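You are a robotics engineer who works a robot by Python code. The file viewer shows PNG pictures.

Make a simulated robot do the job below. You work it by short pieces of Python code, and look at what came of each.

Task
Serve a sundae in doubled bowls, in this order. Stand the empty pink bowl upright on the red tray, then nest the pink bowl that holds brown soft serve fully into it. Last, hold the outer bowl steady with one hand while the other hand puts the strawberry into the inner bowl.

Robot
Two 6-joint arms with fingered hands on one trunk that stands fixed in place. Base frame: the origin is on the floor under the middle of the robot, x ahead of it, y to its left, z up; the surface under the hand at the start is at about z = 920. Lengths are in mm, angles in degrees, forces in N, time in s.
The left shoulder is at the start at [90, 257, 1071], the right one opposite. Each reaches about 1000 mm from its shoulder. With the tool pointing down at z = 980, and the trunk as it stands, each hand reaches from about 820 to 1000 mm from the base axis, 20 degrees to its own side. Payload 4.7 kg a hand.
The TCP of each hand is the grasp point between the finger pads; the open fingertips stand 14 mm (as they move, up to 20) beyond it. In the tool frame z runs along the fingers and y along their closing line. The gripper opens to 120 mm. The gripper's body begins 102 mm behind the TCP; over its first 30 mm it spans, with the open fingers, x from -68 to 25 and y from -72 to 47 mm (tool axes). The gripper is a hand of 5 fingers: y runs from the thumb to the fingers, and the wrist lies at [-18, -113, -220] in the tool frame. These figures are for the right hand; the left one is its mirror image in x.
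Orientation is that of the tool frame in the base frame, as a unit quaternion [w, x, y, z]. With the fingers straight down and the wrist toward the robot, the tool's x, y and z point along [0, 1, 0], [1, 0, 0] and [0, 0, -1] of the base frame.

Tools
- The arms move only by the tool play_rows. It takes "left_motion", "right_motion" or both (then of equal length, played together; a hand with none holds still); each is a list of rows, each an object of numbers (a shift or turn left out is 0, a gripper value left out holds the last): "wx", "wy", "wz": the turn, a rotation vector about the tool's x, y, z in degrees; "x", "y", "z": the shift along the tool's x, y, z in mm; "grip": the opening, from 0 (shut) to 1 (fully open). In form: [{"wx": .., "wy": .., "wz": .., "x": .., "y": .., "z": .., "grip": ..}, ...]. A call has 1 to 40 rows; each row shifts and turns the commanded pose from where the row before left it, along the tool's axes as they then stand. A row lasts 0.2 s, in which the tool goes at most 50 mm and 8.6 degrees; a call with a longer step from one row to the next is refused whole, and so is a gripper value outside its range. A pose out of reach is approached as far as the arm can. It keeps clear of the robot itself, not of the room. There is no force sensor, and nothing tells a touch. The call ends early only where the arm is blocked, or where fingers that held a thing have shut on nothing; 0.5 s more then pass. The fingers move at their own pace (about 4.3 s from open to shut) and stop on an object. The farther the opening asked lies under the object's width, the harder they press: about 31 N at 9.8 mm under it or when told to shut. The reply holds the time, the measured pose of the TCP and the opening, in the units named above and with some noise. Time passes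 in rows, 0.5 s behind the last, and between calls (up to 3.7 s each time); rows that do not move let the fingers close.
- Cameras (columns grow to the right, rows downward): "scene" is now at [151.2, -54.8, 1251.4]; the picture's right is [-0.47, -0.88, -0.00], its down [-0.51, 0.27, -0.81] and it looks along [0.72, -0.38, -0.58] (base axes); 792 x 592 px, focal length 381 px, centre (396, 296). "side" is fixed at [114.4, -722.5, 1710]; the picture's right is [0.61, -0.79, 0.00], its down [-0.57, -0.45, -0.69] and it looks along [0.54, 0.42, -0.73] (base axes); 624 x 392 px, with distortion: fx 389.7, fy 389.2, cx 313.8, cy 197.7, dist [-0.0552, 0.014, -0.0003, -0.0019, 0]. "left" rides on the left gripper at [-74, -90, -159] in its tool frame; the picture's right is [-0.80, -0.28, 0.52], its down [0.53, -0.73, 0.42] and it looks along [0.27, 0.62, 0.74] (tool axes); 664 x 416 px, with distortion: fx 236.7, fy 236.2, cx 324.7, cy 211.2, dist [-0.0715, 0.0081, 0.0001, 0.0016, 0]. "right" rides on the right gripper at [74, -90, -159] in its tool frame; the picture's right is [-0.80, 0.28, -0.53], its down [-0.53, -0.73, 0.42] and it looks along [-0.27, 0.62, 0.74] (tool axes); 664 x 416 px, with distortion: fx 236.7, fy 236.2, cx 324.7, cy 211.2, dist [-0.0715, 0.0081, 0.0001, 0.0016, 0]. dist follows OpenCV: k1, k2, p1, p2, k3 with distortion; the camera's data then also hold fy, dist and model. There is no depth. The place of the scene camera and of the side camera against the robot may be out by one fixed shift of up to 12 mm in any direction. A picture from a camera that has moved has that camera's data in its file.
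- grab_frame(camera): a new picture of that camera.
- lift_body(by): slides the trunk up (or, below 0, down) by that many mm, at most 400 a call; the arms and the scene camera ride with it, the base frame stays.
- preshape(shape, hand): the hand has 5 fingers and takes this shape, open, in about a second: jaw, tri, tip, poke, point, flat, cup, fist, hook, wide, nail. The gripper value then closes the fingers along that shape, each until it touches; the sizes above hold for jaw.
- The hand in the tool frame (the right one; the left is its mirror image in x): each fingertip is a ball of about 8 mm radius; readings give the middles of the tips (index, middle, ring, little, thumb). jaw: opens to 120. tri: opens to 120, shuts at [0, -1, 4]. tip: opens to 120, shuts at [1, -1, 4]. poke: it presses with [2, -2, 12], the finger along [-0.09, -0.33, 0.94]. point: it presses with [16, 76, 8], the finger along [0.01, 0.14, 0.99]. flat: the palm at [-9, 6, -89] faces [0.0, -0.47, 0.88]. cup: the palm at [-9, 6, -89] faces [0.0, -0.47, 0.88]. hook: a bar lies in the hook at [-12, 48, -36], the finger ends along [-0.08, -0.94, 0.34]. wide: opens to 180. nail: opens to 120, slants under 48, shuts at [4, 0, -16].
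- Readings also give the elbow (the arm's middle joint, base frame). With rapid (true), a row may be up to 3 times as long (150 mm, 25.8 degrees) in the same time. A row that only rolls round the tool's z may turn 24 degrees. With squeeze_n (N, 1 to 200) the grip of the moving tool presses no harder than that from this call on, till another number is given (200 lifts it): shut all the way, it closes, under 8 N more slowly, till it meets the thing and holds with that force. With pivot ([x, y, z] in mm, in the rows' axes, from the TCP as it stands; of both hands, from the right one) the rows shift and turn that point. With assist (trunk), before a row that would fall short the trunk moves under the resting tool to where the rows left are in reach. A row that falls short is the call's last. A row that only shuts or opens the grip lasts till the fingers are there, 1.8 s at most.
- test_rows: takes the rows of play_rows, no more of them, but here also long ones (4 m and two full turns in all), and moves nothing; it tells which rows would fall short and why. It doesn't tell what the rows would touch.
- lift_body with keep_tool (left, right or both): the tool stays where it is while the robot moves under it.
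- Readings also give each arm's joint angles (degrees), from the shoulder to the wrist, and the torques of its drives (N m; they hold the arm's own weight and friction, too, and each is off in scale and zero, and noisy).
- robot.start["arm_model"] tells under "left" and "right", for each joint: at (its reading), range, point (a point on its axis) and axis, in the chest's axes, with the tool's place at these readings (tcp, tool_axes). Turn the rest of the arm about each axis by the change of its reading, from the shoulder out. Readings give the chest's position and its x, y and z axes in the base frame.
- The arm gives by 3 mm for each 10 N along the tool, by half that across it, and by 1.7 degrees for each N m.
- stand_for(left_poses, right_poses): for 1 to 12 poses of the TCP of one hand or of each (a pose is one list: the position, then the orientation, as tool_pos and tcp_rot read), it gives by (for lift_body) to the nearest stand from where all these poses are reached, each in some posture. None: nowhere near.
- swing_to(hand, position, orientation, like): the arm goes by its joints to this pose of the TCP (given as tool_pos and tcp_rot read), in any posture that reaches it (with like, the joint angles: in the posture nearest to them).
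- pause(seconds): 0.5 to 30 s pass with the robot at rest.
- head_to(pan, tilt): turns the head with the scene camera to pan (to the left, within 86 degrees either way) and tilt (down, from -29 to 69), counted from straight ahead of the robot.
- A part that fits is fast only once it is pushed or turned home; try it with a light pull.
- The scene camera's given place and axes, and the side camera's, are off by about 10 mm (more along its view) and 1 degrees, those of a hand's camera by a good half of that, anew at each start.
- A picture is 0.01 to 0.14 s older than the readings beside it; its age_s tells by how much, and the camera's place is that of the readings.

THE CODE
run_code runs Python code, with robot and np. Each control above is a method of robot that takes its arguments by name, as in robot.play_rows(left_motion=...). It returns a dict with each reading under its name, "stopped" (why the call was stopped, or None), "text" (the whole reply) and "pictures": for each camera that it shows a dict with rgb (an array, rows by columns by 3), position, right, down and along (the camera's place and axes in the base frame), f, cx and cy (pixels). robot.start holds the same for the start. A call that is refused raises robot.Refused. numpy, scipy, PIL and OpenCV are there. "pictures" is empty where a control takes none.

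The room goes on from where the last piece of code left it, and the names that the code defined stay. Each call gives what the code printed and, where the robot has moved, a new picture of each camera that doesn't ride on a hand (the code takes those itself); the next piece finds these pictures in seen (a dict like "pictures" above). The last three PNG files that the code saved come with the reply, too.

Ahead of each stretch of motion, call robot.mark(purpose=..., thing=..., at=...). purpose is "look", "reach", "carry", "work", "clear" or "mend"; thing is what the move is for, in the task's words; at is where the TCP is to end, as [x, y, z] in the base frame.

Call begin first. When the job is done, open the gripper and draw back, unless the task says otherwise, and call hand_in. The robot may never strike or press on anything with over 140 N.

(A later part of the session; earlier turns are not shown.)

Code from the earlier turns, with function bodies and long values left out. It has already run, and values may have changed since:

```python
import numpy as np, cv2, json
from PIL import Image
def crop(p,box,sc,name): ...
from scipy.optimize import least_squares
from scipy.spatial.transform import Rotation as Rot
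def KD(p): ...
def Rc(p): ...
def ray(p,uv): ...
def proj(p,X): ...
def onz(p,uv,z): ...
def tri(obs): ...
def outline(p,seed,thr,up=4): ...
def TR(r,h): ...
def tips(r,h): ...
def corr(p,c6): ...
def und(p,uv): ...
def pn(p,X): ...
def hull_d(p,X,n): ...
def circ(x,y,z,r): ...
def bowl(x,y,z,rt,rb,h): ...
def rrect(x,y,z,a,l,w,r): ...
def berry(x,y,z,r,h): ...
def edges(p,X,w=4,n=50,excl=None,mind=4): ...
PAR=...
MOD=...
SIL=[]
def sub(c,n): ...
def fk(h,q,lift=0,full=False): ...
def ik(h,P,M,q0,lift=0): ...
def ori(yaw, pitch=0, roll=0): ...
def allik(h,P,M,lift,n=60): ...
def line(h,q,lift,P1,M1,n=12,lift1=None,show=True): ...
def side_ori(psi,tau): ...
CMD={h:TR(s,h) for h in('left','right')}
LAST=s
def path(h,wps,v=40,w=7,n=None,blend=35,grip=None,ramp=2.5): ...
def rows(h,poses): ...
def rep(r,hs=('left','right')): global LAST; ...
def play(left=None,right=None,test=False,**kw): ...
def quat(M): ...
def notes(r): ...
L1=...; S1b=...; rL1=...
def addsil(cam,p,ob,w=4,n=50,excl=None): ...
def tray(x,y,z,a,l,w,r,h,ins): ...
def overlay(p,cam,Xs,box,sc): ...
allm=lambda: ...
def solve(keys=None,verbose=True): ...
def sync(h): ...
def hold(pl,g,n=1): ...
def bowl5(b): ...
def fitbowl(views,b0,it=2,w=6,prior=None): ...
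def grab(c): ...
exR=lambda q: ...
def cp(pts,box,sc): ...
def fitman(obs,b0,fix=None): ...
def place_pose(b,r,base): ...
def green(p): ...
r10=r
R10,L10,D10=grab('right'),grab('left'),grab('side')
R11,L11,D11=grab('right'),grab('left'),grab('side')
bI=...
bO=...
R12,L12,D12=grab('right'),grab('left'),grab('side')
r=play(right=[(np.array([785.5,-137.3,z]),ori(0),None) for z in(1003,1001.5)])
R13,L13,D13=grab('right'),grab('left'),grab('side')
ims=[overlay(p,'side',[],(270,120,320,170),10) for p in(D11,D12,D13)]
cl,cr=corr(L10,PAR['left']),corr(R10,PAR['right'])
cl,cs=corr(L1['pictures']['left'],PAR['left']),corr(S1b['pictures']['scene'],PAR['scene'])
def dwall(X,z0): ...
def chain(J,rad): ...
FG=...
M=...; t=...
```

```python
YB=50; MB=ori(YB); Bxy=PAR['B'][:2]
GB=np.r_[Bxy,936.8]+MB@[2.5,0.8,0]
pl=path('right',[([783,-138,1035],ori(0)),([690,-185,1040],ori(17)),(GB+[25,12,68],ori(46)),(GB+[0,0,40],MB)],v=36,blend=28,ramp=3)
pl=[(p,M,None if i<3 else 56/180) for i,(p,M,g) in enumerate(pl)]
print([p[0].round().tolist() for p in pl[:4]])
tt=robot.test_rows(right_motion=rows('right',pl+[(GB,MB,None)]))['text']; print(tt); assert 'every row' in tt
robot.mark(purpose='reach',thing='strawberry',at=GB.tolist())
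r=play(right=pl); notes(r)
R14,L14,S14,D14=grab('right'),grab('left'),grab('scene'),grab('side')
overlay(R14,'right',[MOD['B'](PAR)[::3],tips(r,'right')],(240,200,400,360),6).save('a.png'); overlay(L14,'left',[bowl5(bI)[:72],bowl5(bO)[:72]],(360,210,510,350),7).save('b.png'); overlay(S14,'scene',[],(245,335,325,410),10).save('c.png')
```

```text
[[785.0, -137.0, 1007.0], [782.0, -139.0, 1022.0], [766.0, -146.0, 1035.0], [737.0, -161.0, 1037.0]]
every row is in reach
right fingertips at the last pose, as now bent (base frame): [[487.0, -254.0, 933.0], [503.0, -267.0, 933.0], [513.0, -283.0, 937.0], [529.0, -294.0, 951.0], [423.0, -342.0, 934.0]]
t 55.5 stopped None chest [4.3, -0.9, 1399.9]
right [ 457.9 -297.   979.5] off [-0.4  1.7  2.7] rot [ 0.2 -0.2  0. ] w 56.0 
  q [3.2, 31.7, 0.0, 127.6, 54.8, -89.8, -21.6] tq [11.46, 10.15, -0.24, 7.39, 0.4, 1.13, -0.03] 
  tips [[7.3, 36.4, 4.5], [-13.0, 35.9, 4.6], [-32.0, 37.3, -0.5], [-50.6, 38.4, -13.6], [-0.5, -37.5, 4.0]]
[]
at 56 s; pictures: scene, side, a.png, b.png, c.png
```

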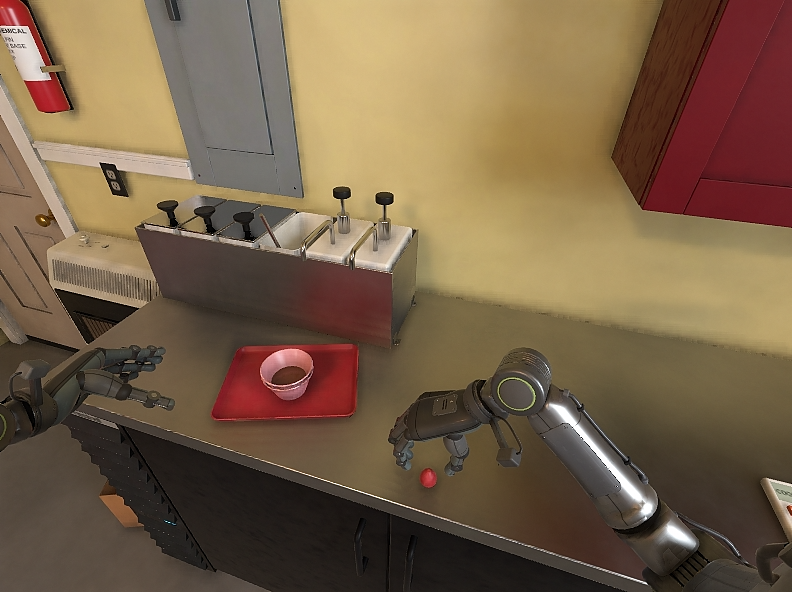

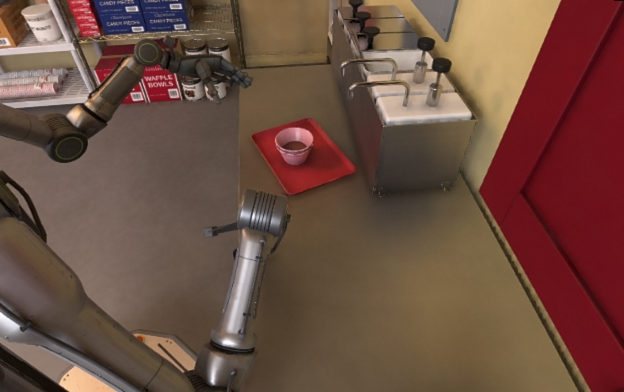

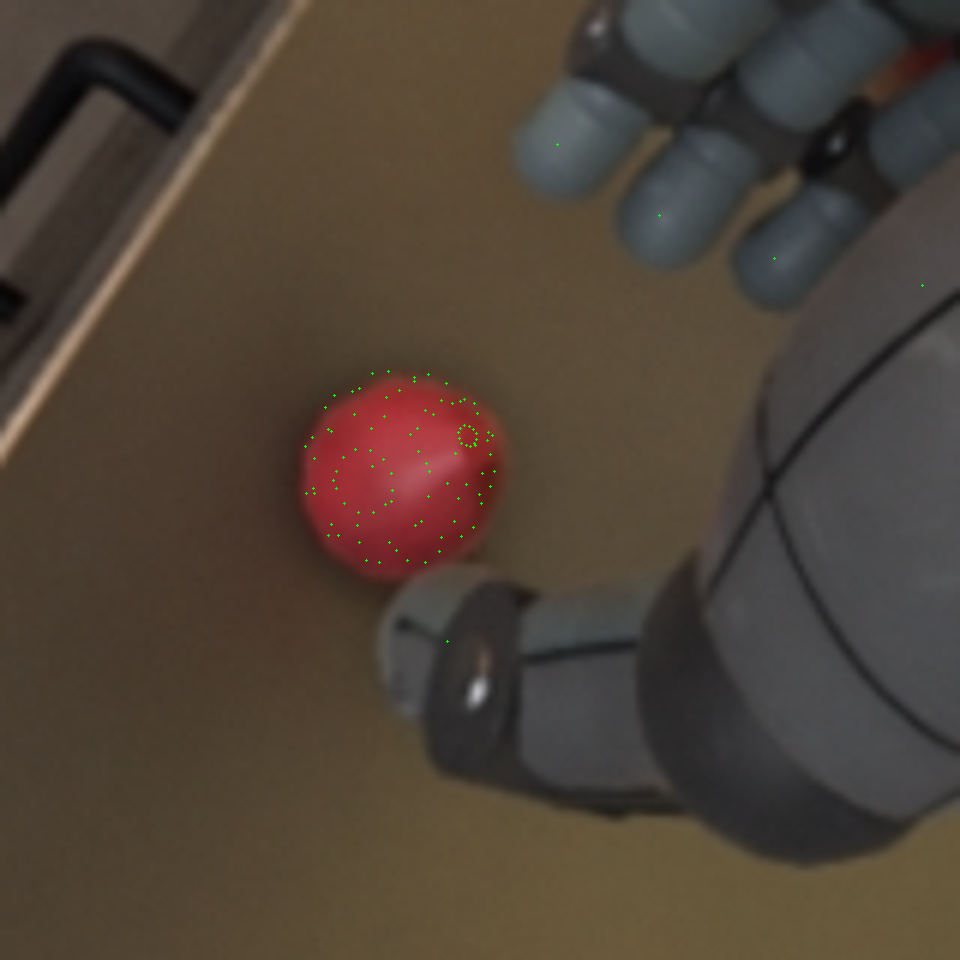

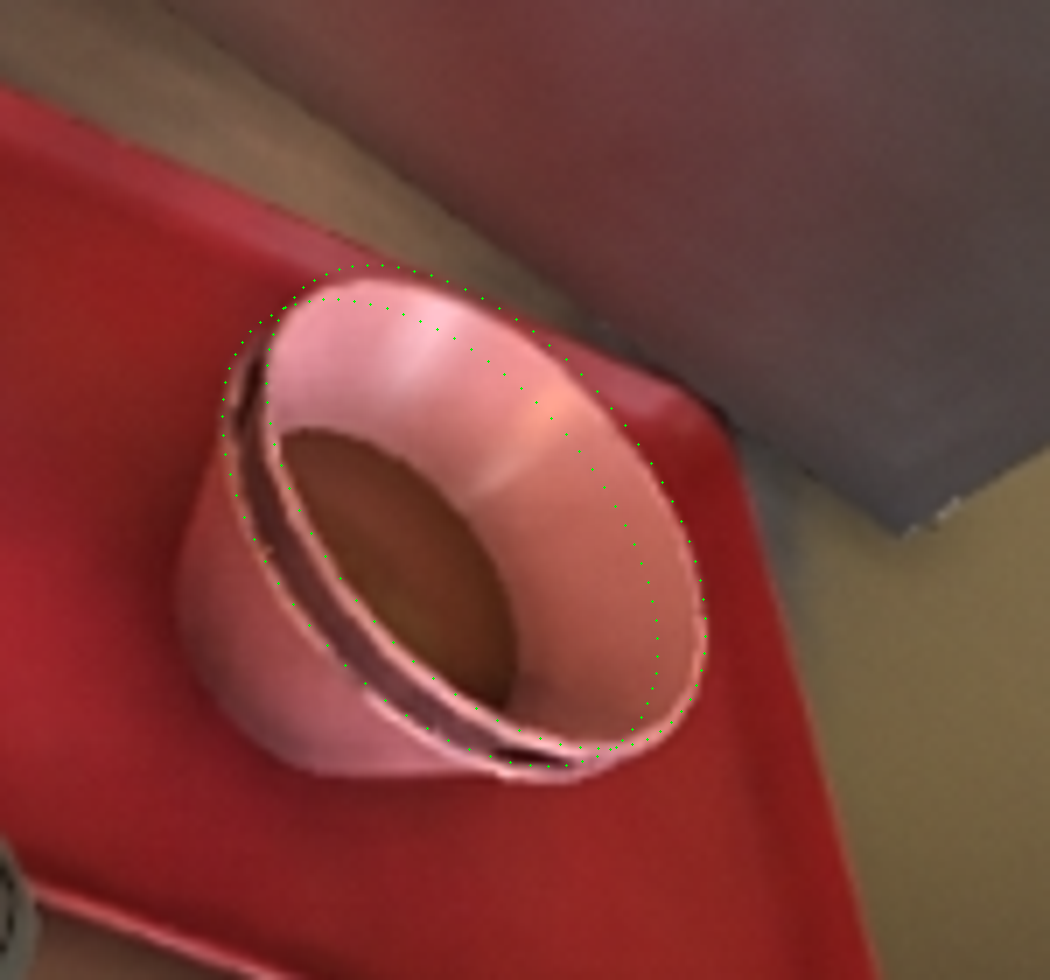

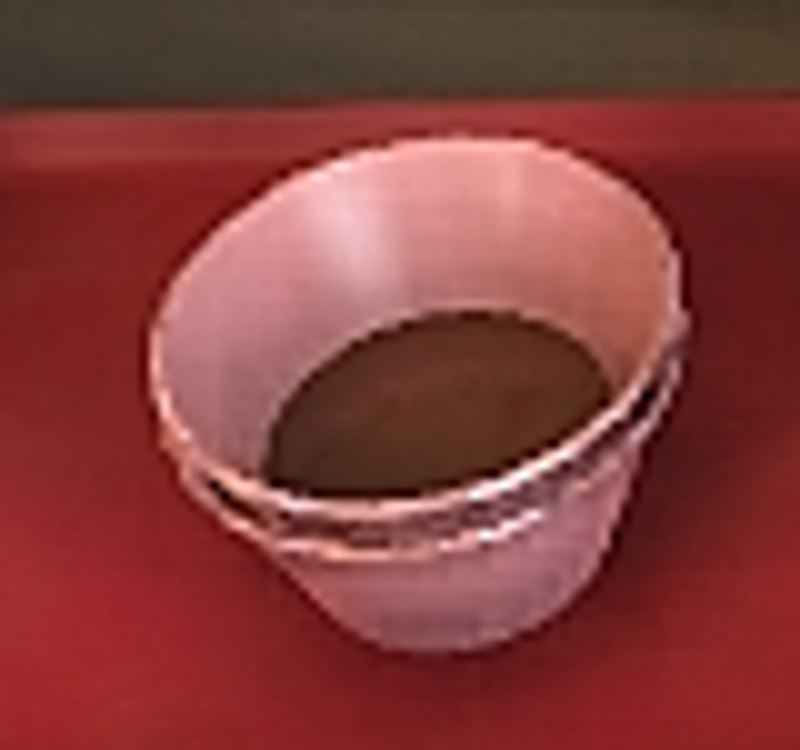

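```python
pc=corr(R14,PAR['right']); c=edges(pc,MOD['B'](PAR),w=4,n=40,excl=lambda q:q[1]>290 and q[0]>305); VB=[(pc,und(R14,c),1)]+[(corr(p,PAR[cam]),n,.5) for cam,p,ob,c_,n in SIL if ob=='B']
o=least_squares(lambda x:np.concatenate([w*(hull_d(p,berry(*x),n)-.2) for p,n,w in VB]),[459.7,-301,919.3,15.4,35],loss='cauchy'); BB=o.x; print('berry',BB)
bO2=fitman([('left',L14,cp([(238,375),(225,440),(243,525),(300,618),(400,717),(480,768),(550,784),(600,770)],(360,210),7),'rim'),
  ('scene',S14,cp([(190,490),(260,540),(350,560),(480,545),(600,475),(670,390)],(245,335),10),'rim'),('scene',S14,cp([(430,652),(520,632),(600,565),(340,620)],(245,335),10),'sil')],bO,fix=np.array([9,9,1,.1,.1]))
MH=side_ori(-92,37); dH=np.r_[MH[:2,2]/np.linalg.norm(MH[:2,2]),0]
PH=np.r_[bO2[:2],922.7+44.5]-8*dH+1.0*MH[:,1]; print(PH)
robot.mark(purpose='reach',thing='outer bowl',at=PH.tolist())
print(robot.test_rows(left_motion=rows('left',path('left',[(PH-70*MH[:,2],MH),(PH,MH)])))['text'])
r=robot.preshape(shape='wide',hand='left'); rep(r,['left'])
pl=path('left',[(PH-110*MH[:,2],MH),(PH-45*MH[:,2],MH)],v=28,grip=136/180,ramp=3)
r=play(left=pl); notes(r)
L15,S15,D15=grab('left'),grab('scene'),grab('side')
overlay(L15,'left',[bowl5(bO2),tips(r,'left')],(220,130,480,400),4).save('a.png'); overlay(S15,'scene',[tips(r,'left')],(160,300,340,440),6).save('b.png')
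```

```text
berry [ 460.  -302.2  916.6   15.2   38.5]
bowl [ 783.4 -138.8  981.4    0.    -0. ] base [ 783.4 -138.8  923. ] zmin 923.0 rms 0.37
[ 784.7 -130.8  967.2]
every row is in reach
left fingertips at the last pose, as now bent (base frame): [[853.0, -140.0, 971.0], [854.0, -129.0, 955.0], [855.0, -113.0, 942.0], [854.0, -85.0, 940.0], [717.0, -131.0, 966.0]]
t 56.4 stopped None chest [4.3, -0.9, 1399.9]
left [ 764.9   74.  1084.9] off [1.2 0.4 0.5] rot [ 0.1 -0.3 -0.1] w 178.3 
  q [32.7, 8.4, 0.0, 89.2, 42.5, -64.8, 36.6] tq [22.29, 5.79, 1.11, 8.65, 0.89, 1.64, -0.22] 
  tips [[-7.3, 96.8, -19.2], [13.2, 95.3, -16.9], [32.4, 94.6, -19.4], [54.5, 88.5, -40.8], [1.4, -98.5, -16.8]]
t 58.9 stopped None chest [4.1, -1.0, 1401.2]
left [786.6 -94.1 994.3] off [0.6 0.8 0. ] rot [-0.2 -0.1  0.1] w 136.1 
  q [39.8, -6.7, 0.0, 62.7, 37.8, -50.7, 20.4] tq [23.1, -0.2, 1.2, 9.89, 1.1, 1.4, -0.18] 
  tips [[-7.7, 76.2, -0.8], [12.6, 76.9, -0.4], [33.2, 77.9, -3.9], [51.9, 74.6, -27.2], [0.2, -77.0, -2.2]]
[]
at 59 s; pictures: scene, side, a.png, b.png
```

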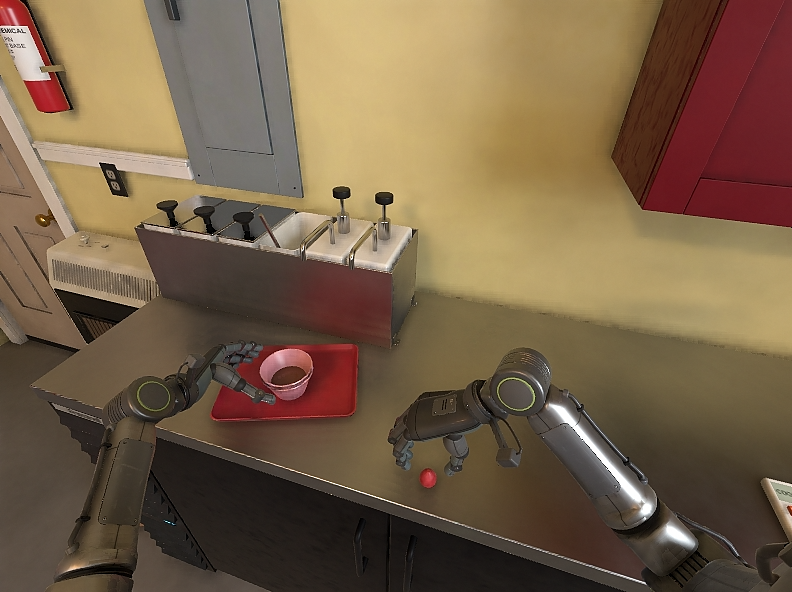

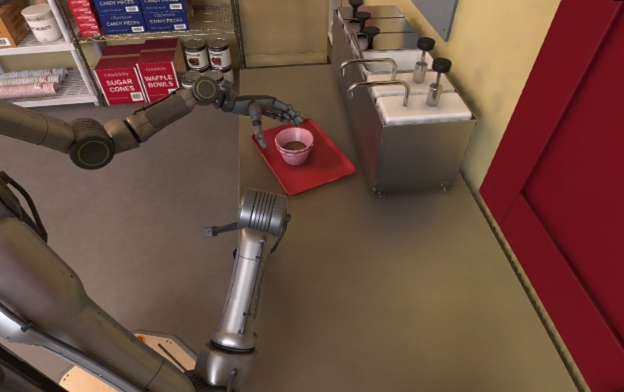

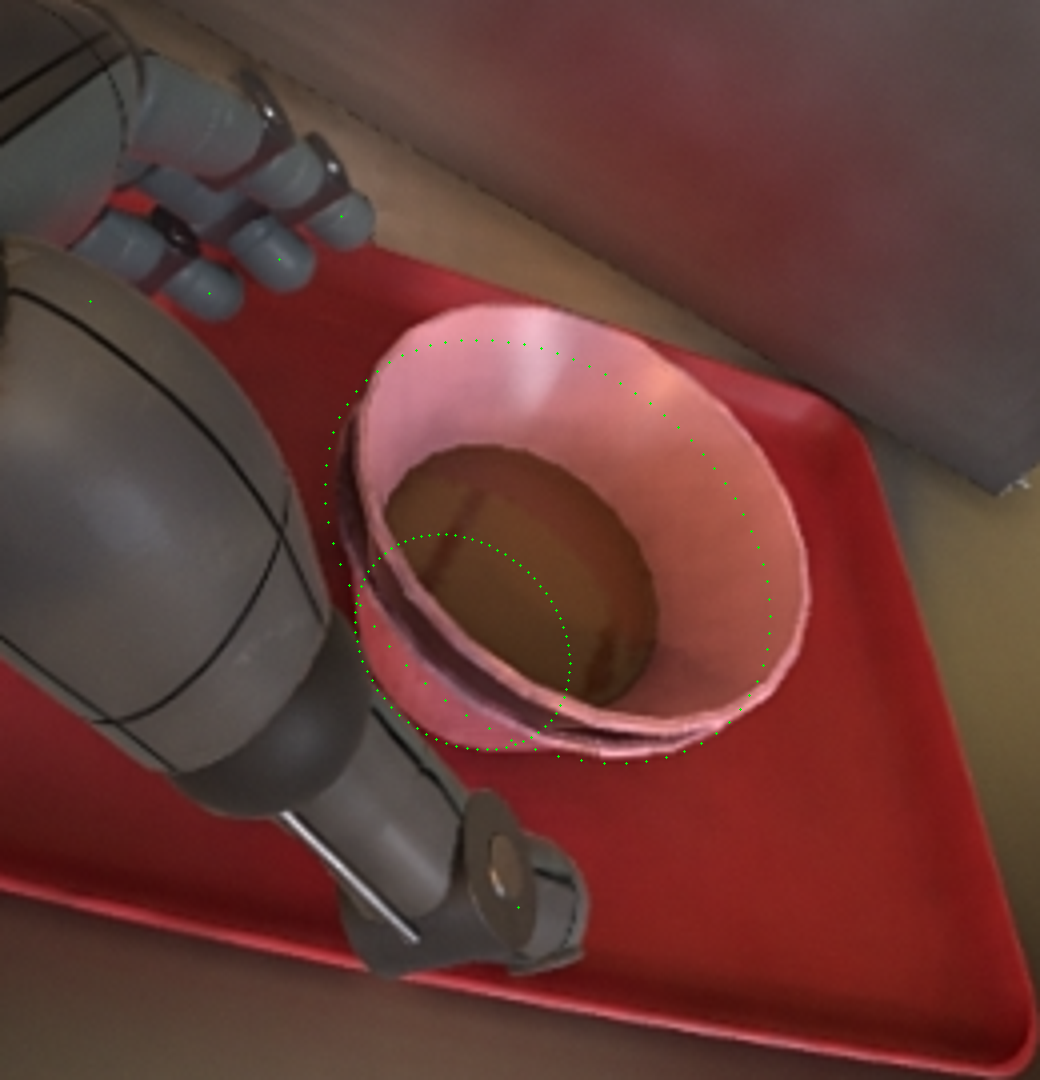

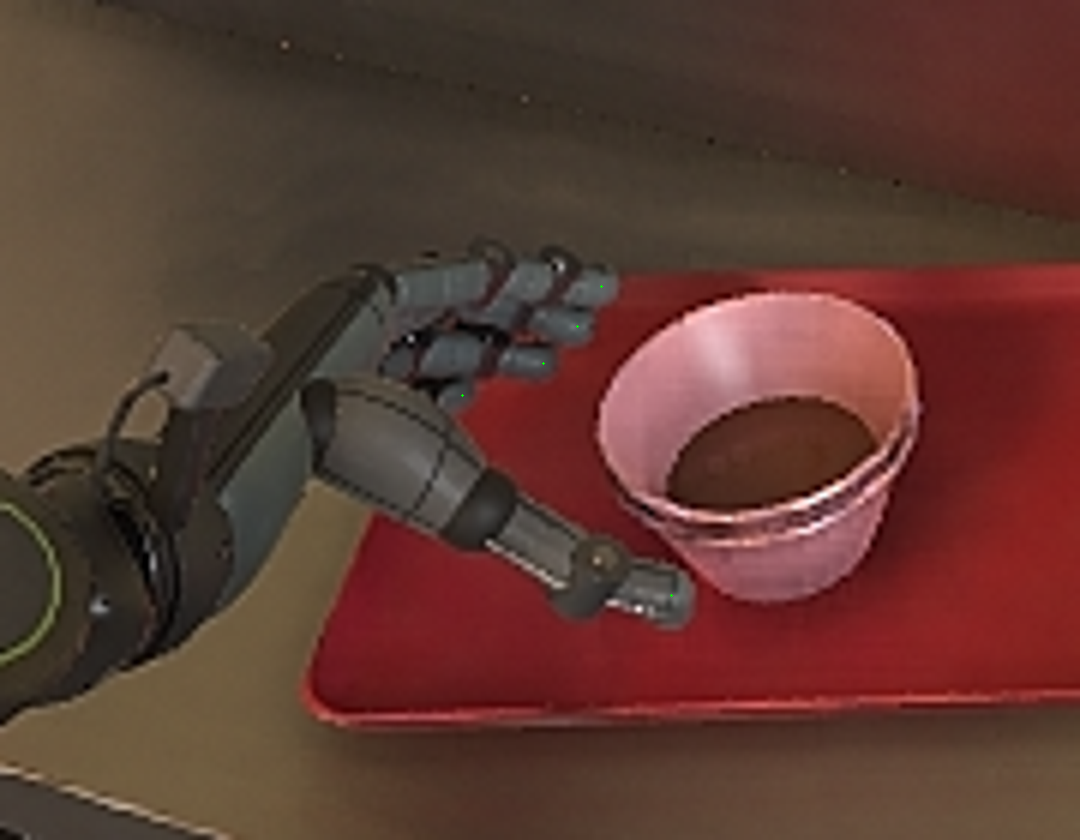

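```python
bO3=fitman([('left',L15,cp([(352,415),(338,490),(350,555),(400,632),(470,700),(545,745),(620,758),(690,746)],(220,130),4),'rim')],bO2,fix=np.array([9,9,.3,.1,.1]))
bI3=fitman([('left',L15,cp([(365,395),(358,470),(385,560),(470,660),(560,715),(640,735),(720,727),(785,675),(809,590),(790,500),(730,410),(640,338),(510,304),(420,325)],(220,130),4),'rim'),
 ('scene',S15,cp([(598,430),(640,345),(720,302),(800,291),(880,318),(917,385),(880,465),(800,512),(720,524),(640,500)],(160,300),6),'rim')],bI)
C=(bO3[:2]+bO2[:2]+bI3[:2])/3
PH=np.r_[C,922.7+44.5]-8*dH+0.0*MH[:,1]; print(PH)
robot.mark(purpose='reach',thing='outer bowl',at=PH.tolist())
r=play(left=hold(path('left',[(PH,MH)],v=13,ramp=2),90/180),squeeze_n=3); notes(r)
L16,S16,D16=grab('left'),grab('scene'),grab('side')
overlay(L16,'left',[bowl5(bO3)[:72],bowl5(bI3)[:72],tips(r,'left')],(220,130,480,400),4).save('a.png'); overlay(S16,'scene',[bowl5(bI3)[:72],tips(r,'left')],(160,300,340,440),6).save('b.png'); overlay(D16,'side',[tips(r,'left')],(240,90,350,200),8).save('c.png')
```

```text
bowl [ 784.  -141.8  981.4    0.    -0. ] base [ 784.  -141.8  923. ] zmin 923.0 rms 0.4
bowl [ 783.6 -141.3  994.7   -0.3   -1.6] base [ 785.3 -141.6  936.3] zmin 935.4 rms 0.67
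[ 784.  -132.6  967.2]
t 62.3 stopped None chest [4.2, -1.2, 1401.2]
left [ 785.9 -131.4  968.3] off [1.9 1.2 1.1] rot [-0.2 -0.1  0.1] w 90.5 
  q [41.5, -9.6, 0.0, 54.9, 37.6, -44.4, 17.5] tq [24.09, -0.66, 1.21, 9.73, 1.26, 1.48, -0.25] 
  tips [[-7.4, 55.1, 5.7], [13.3, 52.3, 5.0], [31.4, 47.7, 0.1], [49.8, 46.6, -13.0], [-0.2, -57.3, 2.7]]
[]
at 62 s; pictures: scene, side, a.png, b.png, c.png
```

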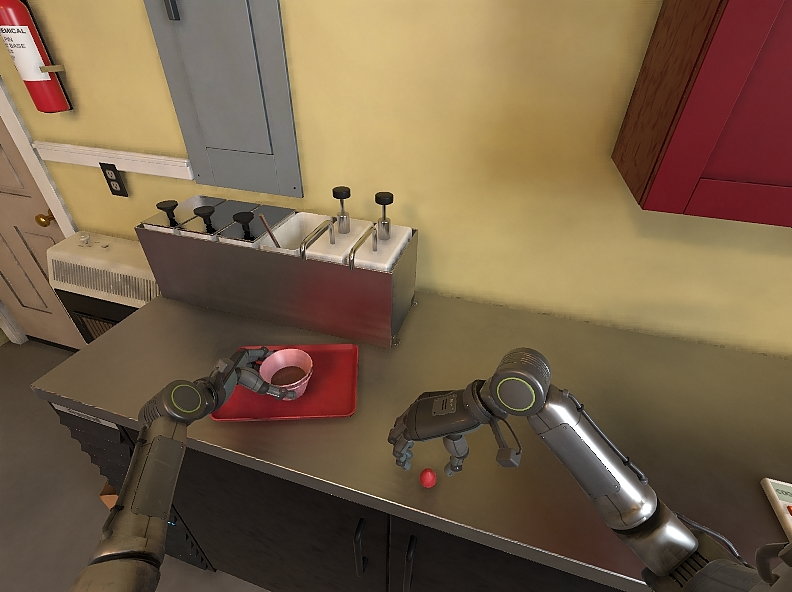

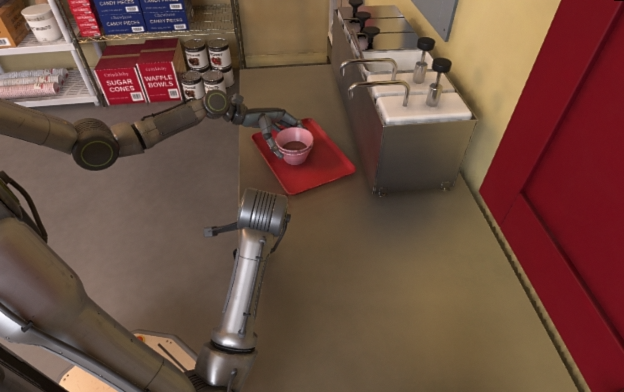

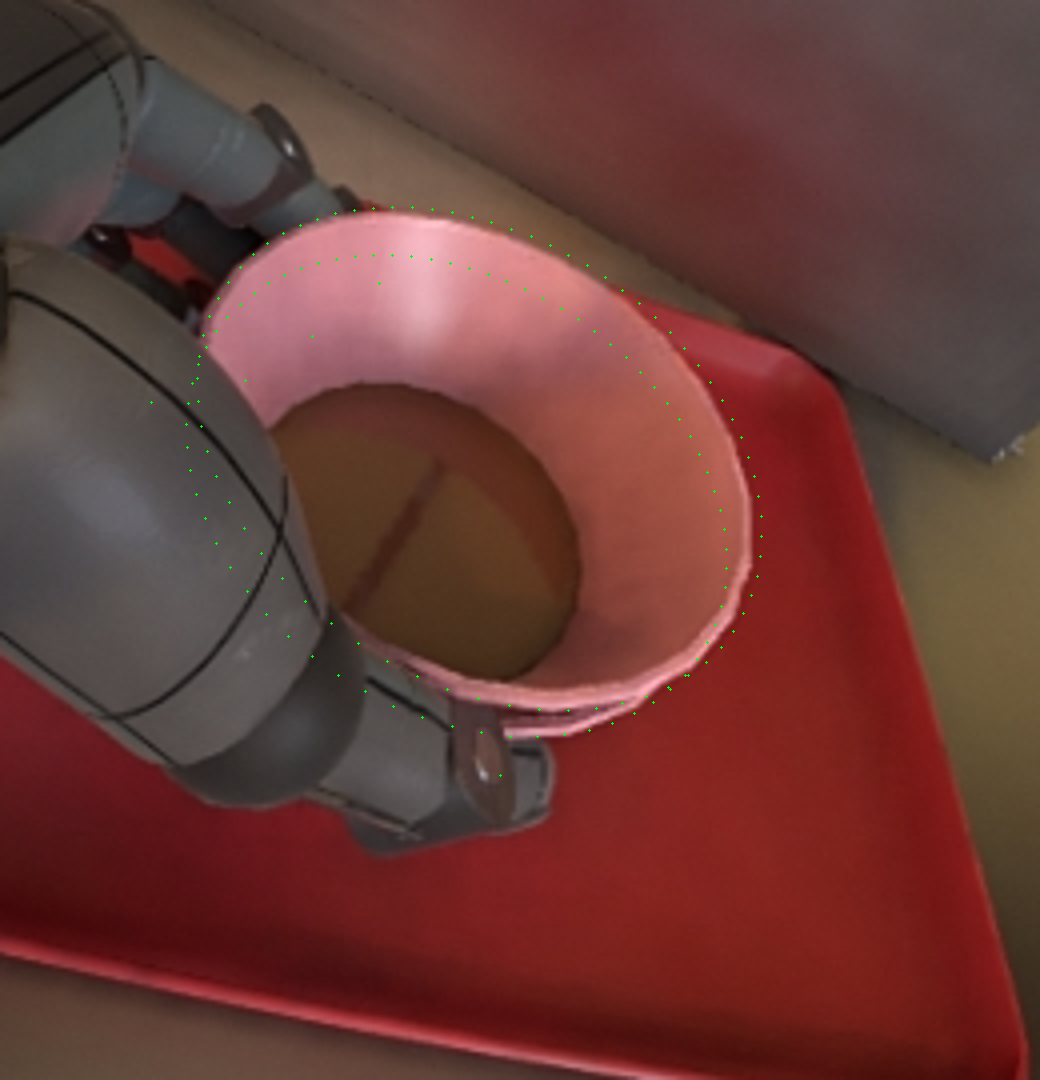

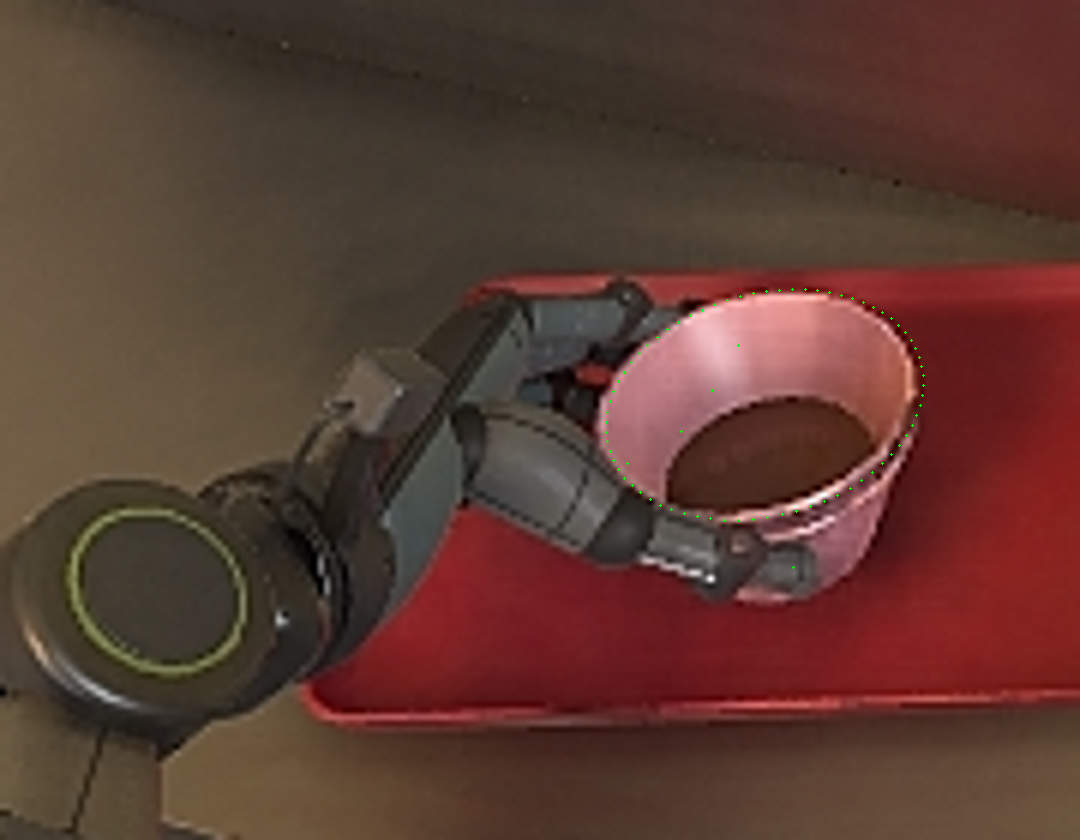

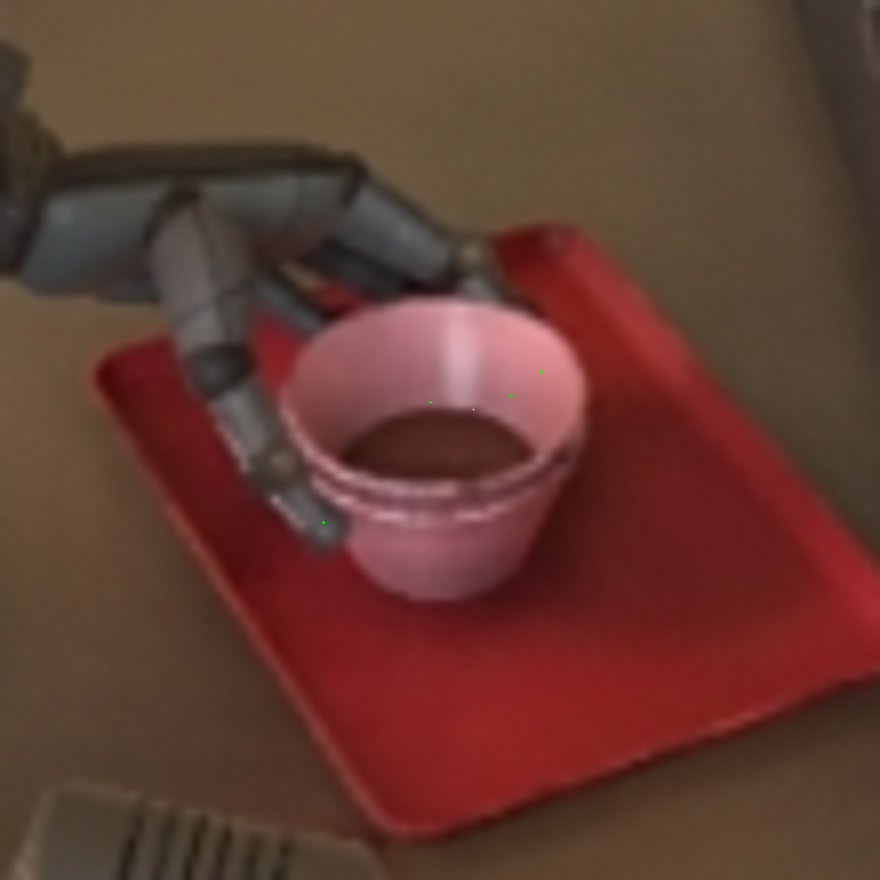

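```python
robot.mark(purpose='work',thing='outer bowl (hold it steady)',at=PH.tolist())
r=play(left=[(PH,MH,80/180)],squeeze_n=4); notes(r)
GB=np.r_[460,-302,936.0]+MB@[2.5,0.8,0]+[0,-1,0]
robot.mark(purpose='reach',thing='strawberry',at=GB.tolist())
r=play(right=hold(path('right',[(GB-[0,0,1.5],MB)],v=13,ramp=2),20/180),squeeze_n=3); notes(r); rB=r; rep(r,['left'])
R17,L17,S17=grab('right'),grab('left'),grab('scene')
overlay(R17,'right',[berry(*BB)[::3],tips(r,'right')],(240,200,400,360),6).save('a.png'); overlay(L17,'left',[bowl5(bO3)[:72],bowl5(bI3)[:72],tips(r,'left')],(220,130,480,400),4).save('b.png'); overlay(S17,'scene',[tips(r,'right')],(370,410,490,510),8).save('c.png')
```

```text
t 62.8 stopped None chest [4.2, -1.1, 1401.2]
left [ 785.9 -131.3  968.3] off [1.9 1.3 1.1] rot [-0.2 -0.1  0.1] w 91.8 
  q [41.5, -9.6, 0.0, 54.9, 37.6, -44.4, 17.5] tq [23.93, -0.19, 0.8, 9.58, 1.32, 1.31, -0.25] 
  tips [[-7.4, 55.1, 5.7], [13.3, 52.3, 5.0], [31.4, 47.7, 0.1], [49.8, 46.6, -13.0], [-0.4, -56.5, 4.6]]
[]
t 65.7 stopped None chest [4.1, -1.1, 1401.2]
right [ 459.  -301.4  934.3] off [ 0.4 -0.6 -0.2] rot [ 0.2 -0.2  0. ] w 26.9 
  q [0.4, 28.5, 0.0, 122.7, 52.0, -86.3, -28.6] tq [10.08, 9.41, -0.22, 8.07, 0.66, 1.12, 0.01] 
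  tips [[6.6, 21.3, 5.1], [-13.2, 20.4, 3.7], [-31.7, 15.0, -0.1], [-49.9, 18.3, -14.2], [-0.4, -22.9, 2.7]]
[]
t 65.7 stopped None chest [4.1, -1.1, 1401.2]
left [ 785.9 -131.3  968.3] off [1.9 1.3 1.1] rot [-0.2 -0.1  0.1] w 92.0 
  q [41.5, -9.6, 0.0, 54.9, 37.6, -44.4, 17.5] tq [23.53, -0.28, 0.38, 10.23, 1.24, 1.31, -0.15] 
  tips [[-7.4, 55.1, 5.7], [13.3, 52.3, 5.0], [31.4, 47.7, 0.1], [49.8, 46.6, -13.0], [-0.4, -56.5, 4.6]]
at 66 s; pictures: scene, side, a.png, b.png, c.png
```

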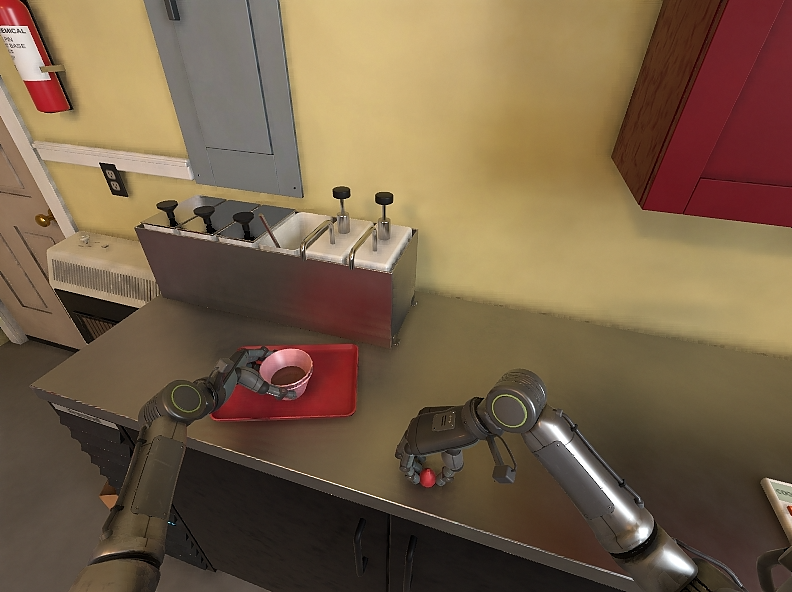

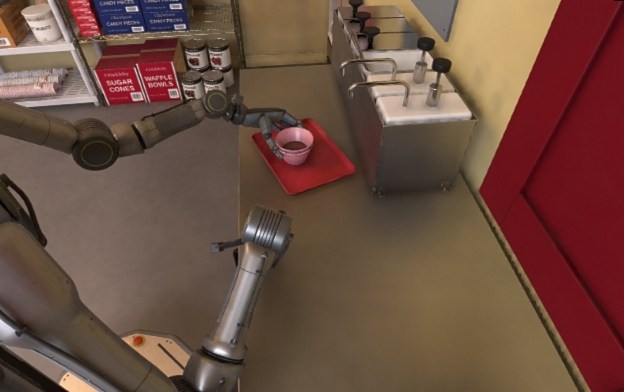

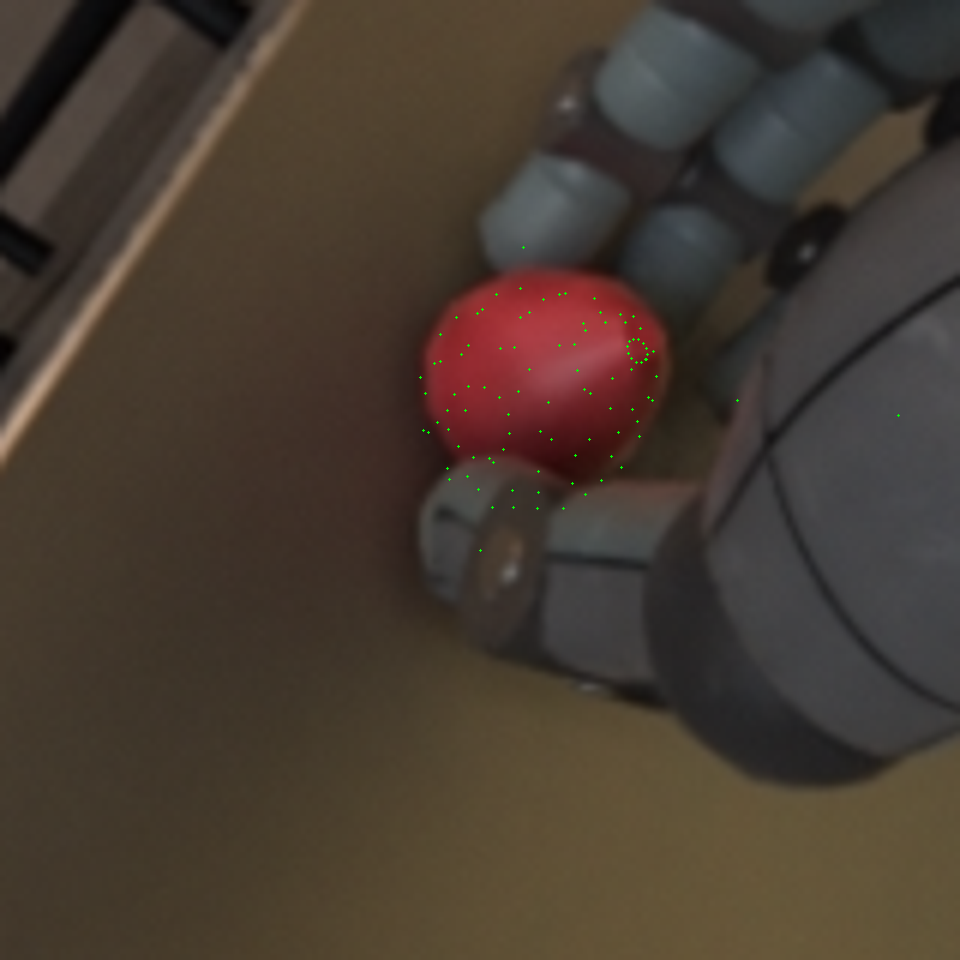

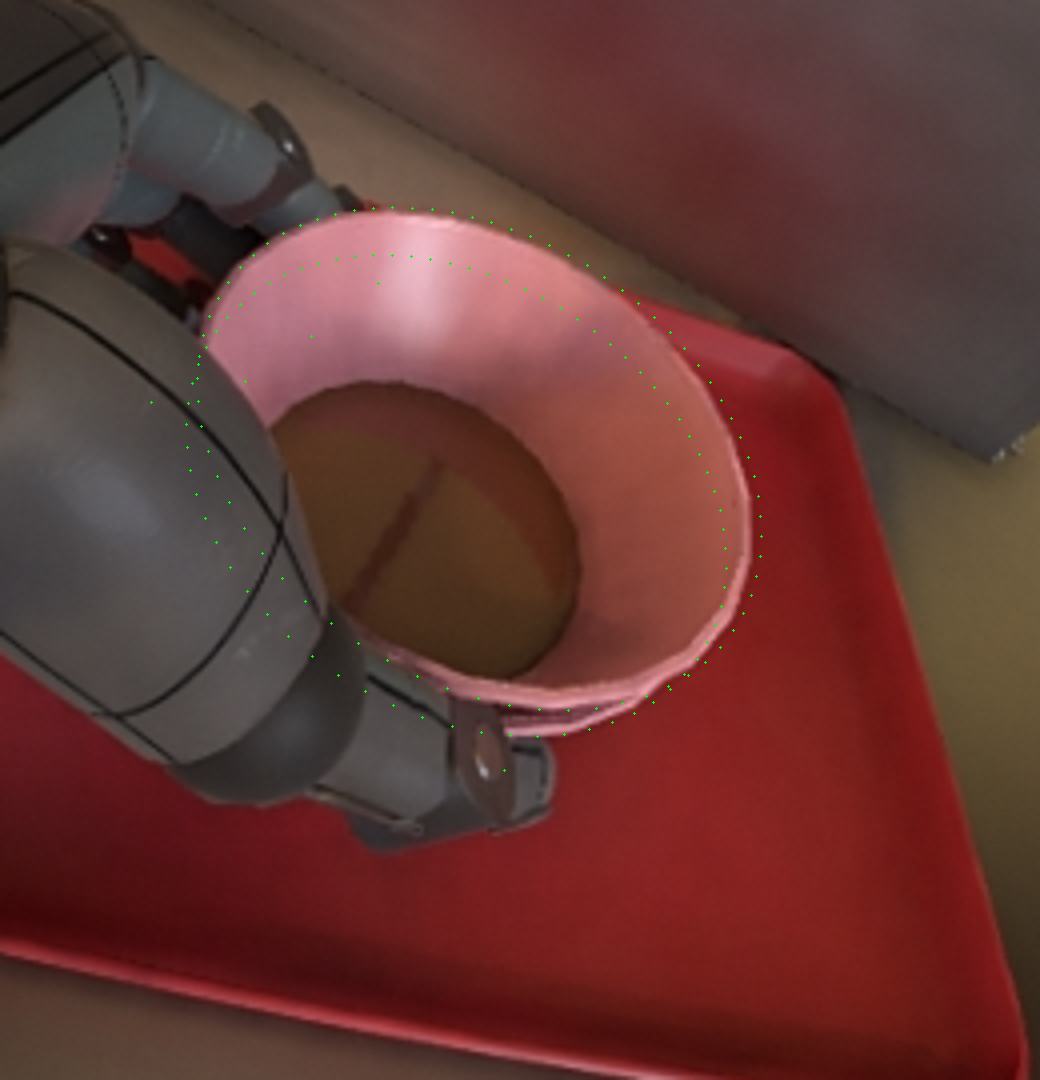

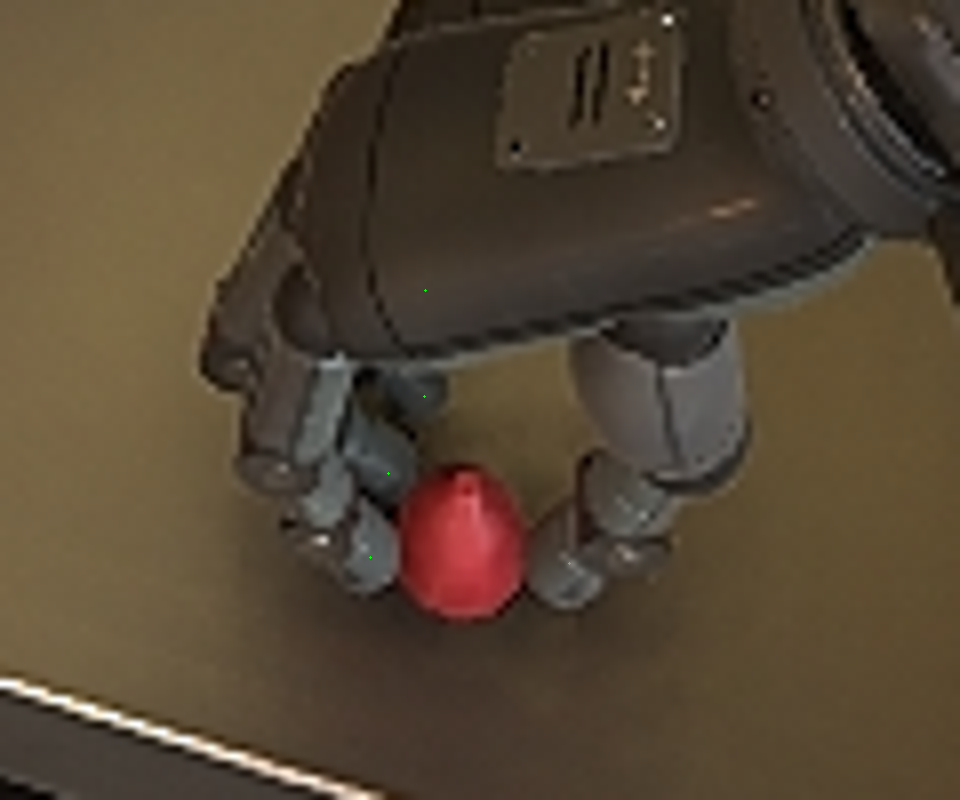

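```python
t,M=TR(rB,'right'); p=corr(S17,PAR['scene'])
for n,uv,x in[('iDIP',(320,540),14),('iPIP',(278,467),16),('mPIP',(230,365),-4),('thIP',(628,555),8)]:
    o,d=ray(p,cp(uv,(370,410),8)[0]); o=M.T@(o-t); d=M.T@d; print(n,o+d*(x-o[0])/d[0])
def rhand(e):
    ch=[chain([(7,21+e,5),(7,35+e,-8),(7,46+e/2,-36),(7,35,-80)],[8,9.5,10.5,11]),chain([(-13,20+e,4),(-13,37+e,-7),(-13,56+e/2,-33),(-13,38,-80)],[8,9.5,10.5,11]),
        chain([(-32,17+1.5*e,0),(-32,32+1.3*e,-11),(-32,48+e/2,-38),(-32,35,-82)],[8,9.5,10.5,11]),chain([(-50,18+1.5*e,-14),(-51,28+1.3*e,-27),(-51,35+e/2,-48),(-51,25,-88)],[8,9,10,11]),
        chain([(0,-23-e,3),(0,-35-e,-19),(0,-40-e/2,-57),(0,-45,-90)],[8.5,10.5,12,19])]
    return np.vstack([c[0] for c in ch]),np.concatenate([c[1] for c in ch])
CI=np.array([783.5,-140.2]); bc=np.array([-2.5,0,2.5]); res=[]
for roll in(0,8,12,16,20):
  for pitch in(0,-6,-12):
    Mr=ori(60,pitch,0)@Rot.from_euler('y',-roll,degrees=True).as_matrix(); best=None
    for ox in range(-4,15,2):
      for oy in range(-12,5,2):
        Bc=np.r_[CI,958+12.5+4]+ori(60)@[ox,oy,0]; tp=Bc-Mr@bc
        cl=min((-dwall(X@Mr.T+tp-np.r_[CI,0],936.4)*np.where((X@Mr.T+tp)[:,2]<994.8,1,-1)-rad).min() for X,rad in(rhand(0),rhand(5)))
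        if best is None or cl>best[0]: best=(round(cl,1),ox,oy)
    print(roll,pitch,best,'x axis z',Mr[2,0].round(2))
```

```text
iDIP [ 14.   32.2 -10.8]
iPIP [ 16.   42.4 -39.6]
mPIP [ -4.   57.2 -41.6]
thIP [  8.  -34.7 -20.4]
0 0 (np.float64(-1.5), 10, -4) x axis z 0.0
0 -6 (np.float64(-2.5), 8, -10) x axis z 0.0
0 -12 (np.float64(-7.2), 8, -12) x axis z 0.0
8 0 (np.float64(-1.0), 4, -4) x axis z -0.14
8 -6 (np.float64(-2.0), 0, -10) x axis z -0.14
8 -12 (np.float64(-6.5), 4, -12) x axis z -0.14
12 0 (np.float64(-0.8), 0, -4) x axis z -0.21
12 -6 (np.float64(-2.2), -2, -10) x axis z -0.21
12 -12 (np.float64(-6.3), 0, -12) x axis z -0.2
16 0 (np.float64(-0.8), -2, -4) x axis z -0.28
16 -6 (np.float64(-2.5), -4, -10) x axis z -0.27
16 -12 (np.float64(-6.2), -2, -12) x axis z -0.27
20 0 (np.float64(-1.0), -4, -4) x axis z -0.34
20 -6 (np.float64(-2.8), -2, -8) x axis z -0.34
20 -12 (np.float64(-6.3), 0, -12) x axis z -0.33
at 66 s; pictures: none, as the robot has not moved
```

```python
def rhand(e):
    ch=[chain([(7,21+e,5),(7,32+e,-11),(7,42.5+e/2,-40),(7,35,-80)],[8,9.5,10,11]),chain([(-13,20+e,4),(-13,36+e,-10),(-13,57+e/2,-40),(-13,38,-80)],[8,9.5,10,11]),
        chain([(-32,15+2*e,0),(-32,30+1.5*e,-12),(-32,46+e/2,-40),(-32,35,-82)],[8,9.5,10,11]),chain([(-50,18+2*e,-14),(-51,28+1.5*e,-27),(-51,35+e/2,-48),(-51,25,-88)],[8,9,10,11]),
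        chain([(0,-23-e,3),(0,-35-e,-20),(0,-40-e/2,-57),(0,-45,-90)],[8.5,10,12,19])]
    return np.vstack([c[0] for c in ch]),np.concatenate([c[1] for c in ch])
def din(X):
    P=np.c_[np.hypot(X[:,0]-CI[0],X[:,1]-CI[1]),X[:,2]]; a=np.array([37.7,958.]); b=np.array([52,994.8]); u=np.clip((P-a)@(b-a)/((b-a)@(b-a)),0,1)
    d=np.linalg.norm(P-a-u[:,None]*(b-a),axis=1); return np.where((P[:,1]<994.8)&(P[:,0]>37.7+(P[:,1]-958)*.389),-d,d)
for gap in(3,6):
 for roll in(0,8,14):
  for pitch in(0,4,8):
    Mr=ori(60,pitch,0)@Rot.from_euler('y',-roll,degrees=True).as_matrix(); best=None
    for ox in range(-4,19,1):
      for oy in range(-8,8,1):
        tp=np.r_[CI,958+12.5+gap]+ori(60)@[ox,oy,0]-Mr@bc
        cl=min((din(X@Mr.T+tp)-rad).min() for X,rad in(rhand(0),rhand(2.7)))
        if best is None or cl>best[0]: best=(round(float(cl),1),ox,oy)
    print(gap,roll,pitch,best)
```

```text
3 0 0 (-1.1, 11, -3)
3 0 4 (-0.9, 11, 0)
3 0 8 (-0.8, 12, 3)
3 8 0 (-0.6, 5, -3)
3 8 4 (-0.3, 6, 0)
3 8 8 (0.2, 6, 3)
3 14 0 (-0.2, 0, -3)
3 14 4 (0.5, -1, 0)
3 14 8 (0.9, 0, 3)
6 0 0 (0.0, 11, -3)
6 0 4 (0.4, 11, 0)
6 0 8 (0.3, 11, 3)
6 8 0 (0.6, 8, -2)
6 8 4 (1.2, 6, 1)
6 8 8 (1.6, 5, 3)
6 14 0 (1.2, -2, -3)
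6 14 4 (1.6, -1, 0)
6 14 8 (2.0, 0, 3)
at 66 s; pictures: none, as the robot has not moved
```

```python
def body(sx):
    ch=[chain([(sx*x,35,-80),(sx*(x*.7-4),-70,-160)],[14,24]) for x in(7,-13,-32,-51)]+[chain([(-18*sx,-75,-170),(-18*sx,-113,-220)],[45,60])]
    return np.vstack([c[0] for c in ch]),np.concatenate([c[1] for c in ch])
camb=lambda sx:chain([(74*sx,-90,-159),(79*sx,-101,-172),(20*sx,-85,-180)],[26,26,10])
tl_,Ml_=TR(LAST,'left'); cat=lambda cs:(np.vstack([c[0] for c in cs]),np.concatenate([c[1] for c in cs]))
LP={'lfing':cat([FG['idx'](55),FG['mid'](52),FG['th'](57)]),'lbody':body(-1),'lcam':camb(-1)}; LP={k:(X@Ml_.T+tl_,a) for k,(X,a) in LP.items()}
RP={'rfing':rhand(3),'rbody':body(1),'rcam':camb(1)}
def gaps(tp,Mr): return {k+'-'+j:round(float((np.linalg.norm((X@Mr.T+tp)[:,None]-Y[None],axis=2)-a[:,None]-b_[None]).min())) for k,(X,a) in RP.items() for j,(Y,b_) in LP.items()}
def relpose(yaw,gap=7):
    Mr=ori(yaw,7,0)@Rot.from_euler('y',-10,degrees=True).as_matrix(); return np.r_[CI,958+12.5+gap]+ori(yaw)@[3.5,2,0]-Mr@bc,Mr
for yaw in(20,28,35,42,50): print(yaw,{k:v for k,v in gaps(*relpose(yaw)).items() if v<60})
PR,MR=relpose(32); print(PR)
pl=path('right',[(CMD['right'][0]+[8,3,55],MB),([560,-262,1030],ori(44,2)),(PR+[-40,-25,56],MR),(PR+[0,0,48],MR),(PR+[0,0,30],MR)],v=28,blend=20,ramp=4)
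print(len(pl),min(min(gaps(p,M).values()) for p,M,g in pl),[p[0].round().tolist() for p in pl[-8:]])
play(right=pl+[(PR,MR,None)],test=True)
```

```text
20 {'rfing-lfing': 8, 'rfing-lbody': 11, 'rbody-lfing': 31, 'rbody-lbody': 25, 'rbody-lcam': 39, 'rcam-lbody': 52, 'rcam-lcam': 7}
28 {'rfing-lfing': 8, 'rfing-lbody': 9, 'rbody-lfing': 32, 'rbody-lbody': 25, 'rbody-lcam': 48, 'rcam-lcam': 25}
35 {'rfing-lfing': 5, 'rfing-lbody': 9, 'rbody-lfing': 34, 'rbody-lbody': 25, 'rbody-lcam': 55, 'rcam-lcam': 41}
42 {'rfing-lfing': 4, 'rfing-lbody': 7, 'rbody-lfing': 36, 'rbody-lbody': 26, 'rcam-lcam': 56}
50 {'rfing-lfing': 3, 'rfing-lbody': 2, 'rbody-lfing': 37, 'rbody-lbody': 27}
[ 781.6 -133.8  979.5]
20 15 [[680.0, -194.0, 1034.0], [704.0, -180.0, 1034.0], [727.0, -167.0, 1035.0], [751.0, -153.0, 1034.0], [771.0, -141.0, 1029.0], [779.0, -135.0, 1021.0], [781.0, -134.0, 1013.0], [782.0, -134.0, 1010.0]]
every row is in reach
right fingertips at the last pose, as now bent (base frame): [[797.0, -117.0, 976.0], [806.0, -135.0, 981.0], [811.0, -153.0, 987.0], [819.0, -165.0, 1004.0], [763.0, -146.0, 974.0]]
at 66 s; pictures: scene, side
```

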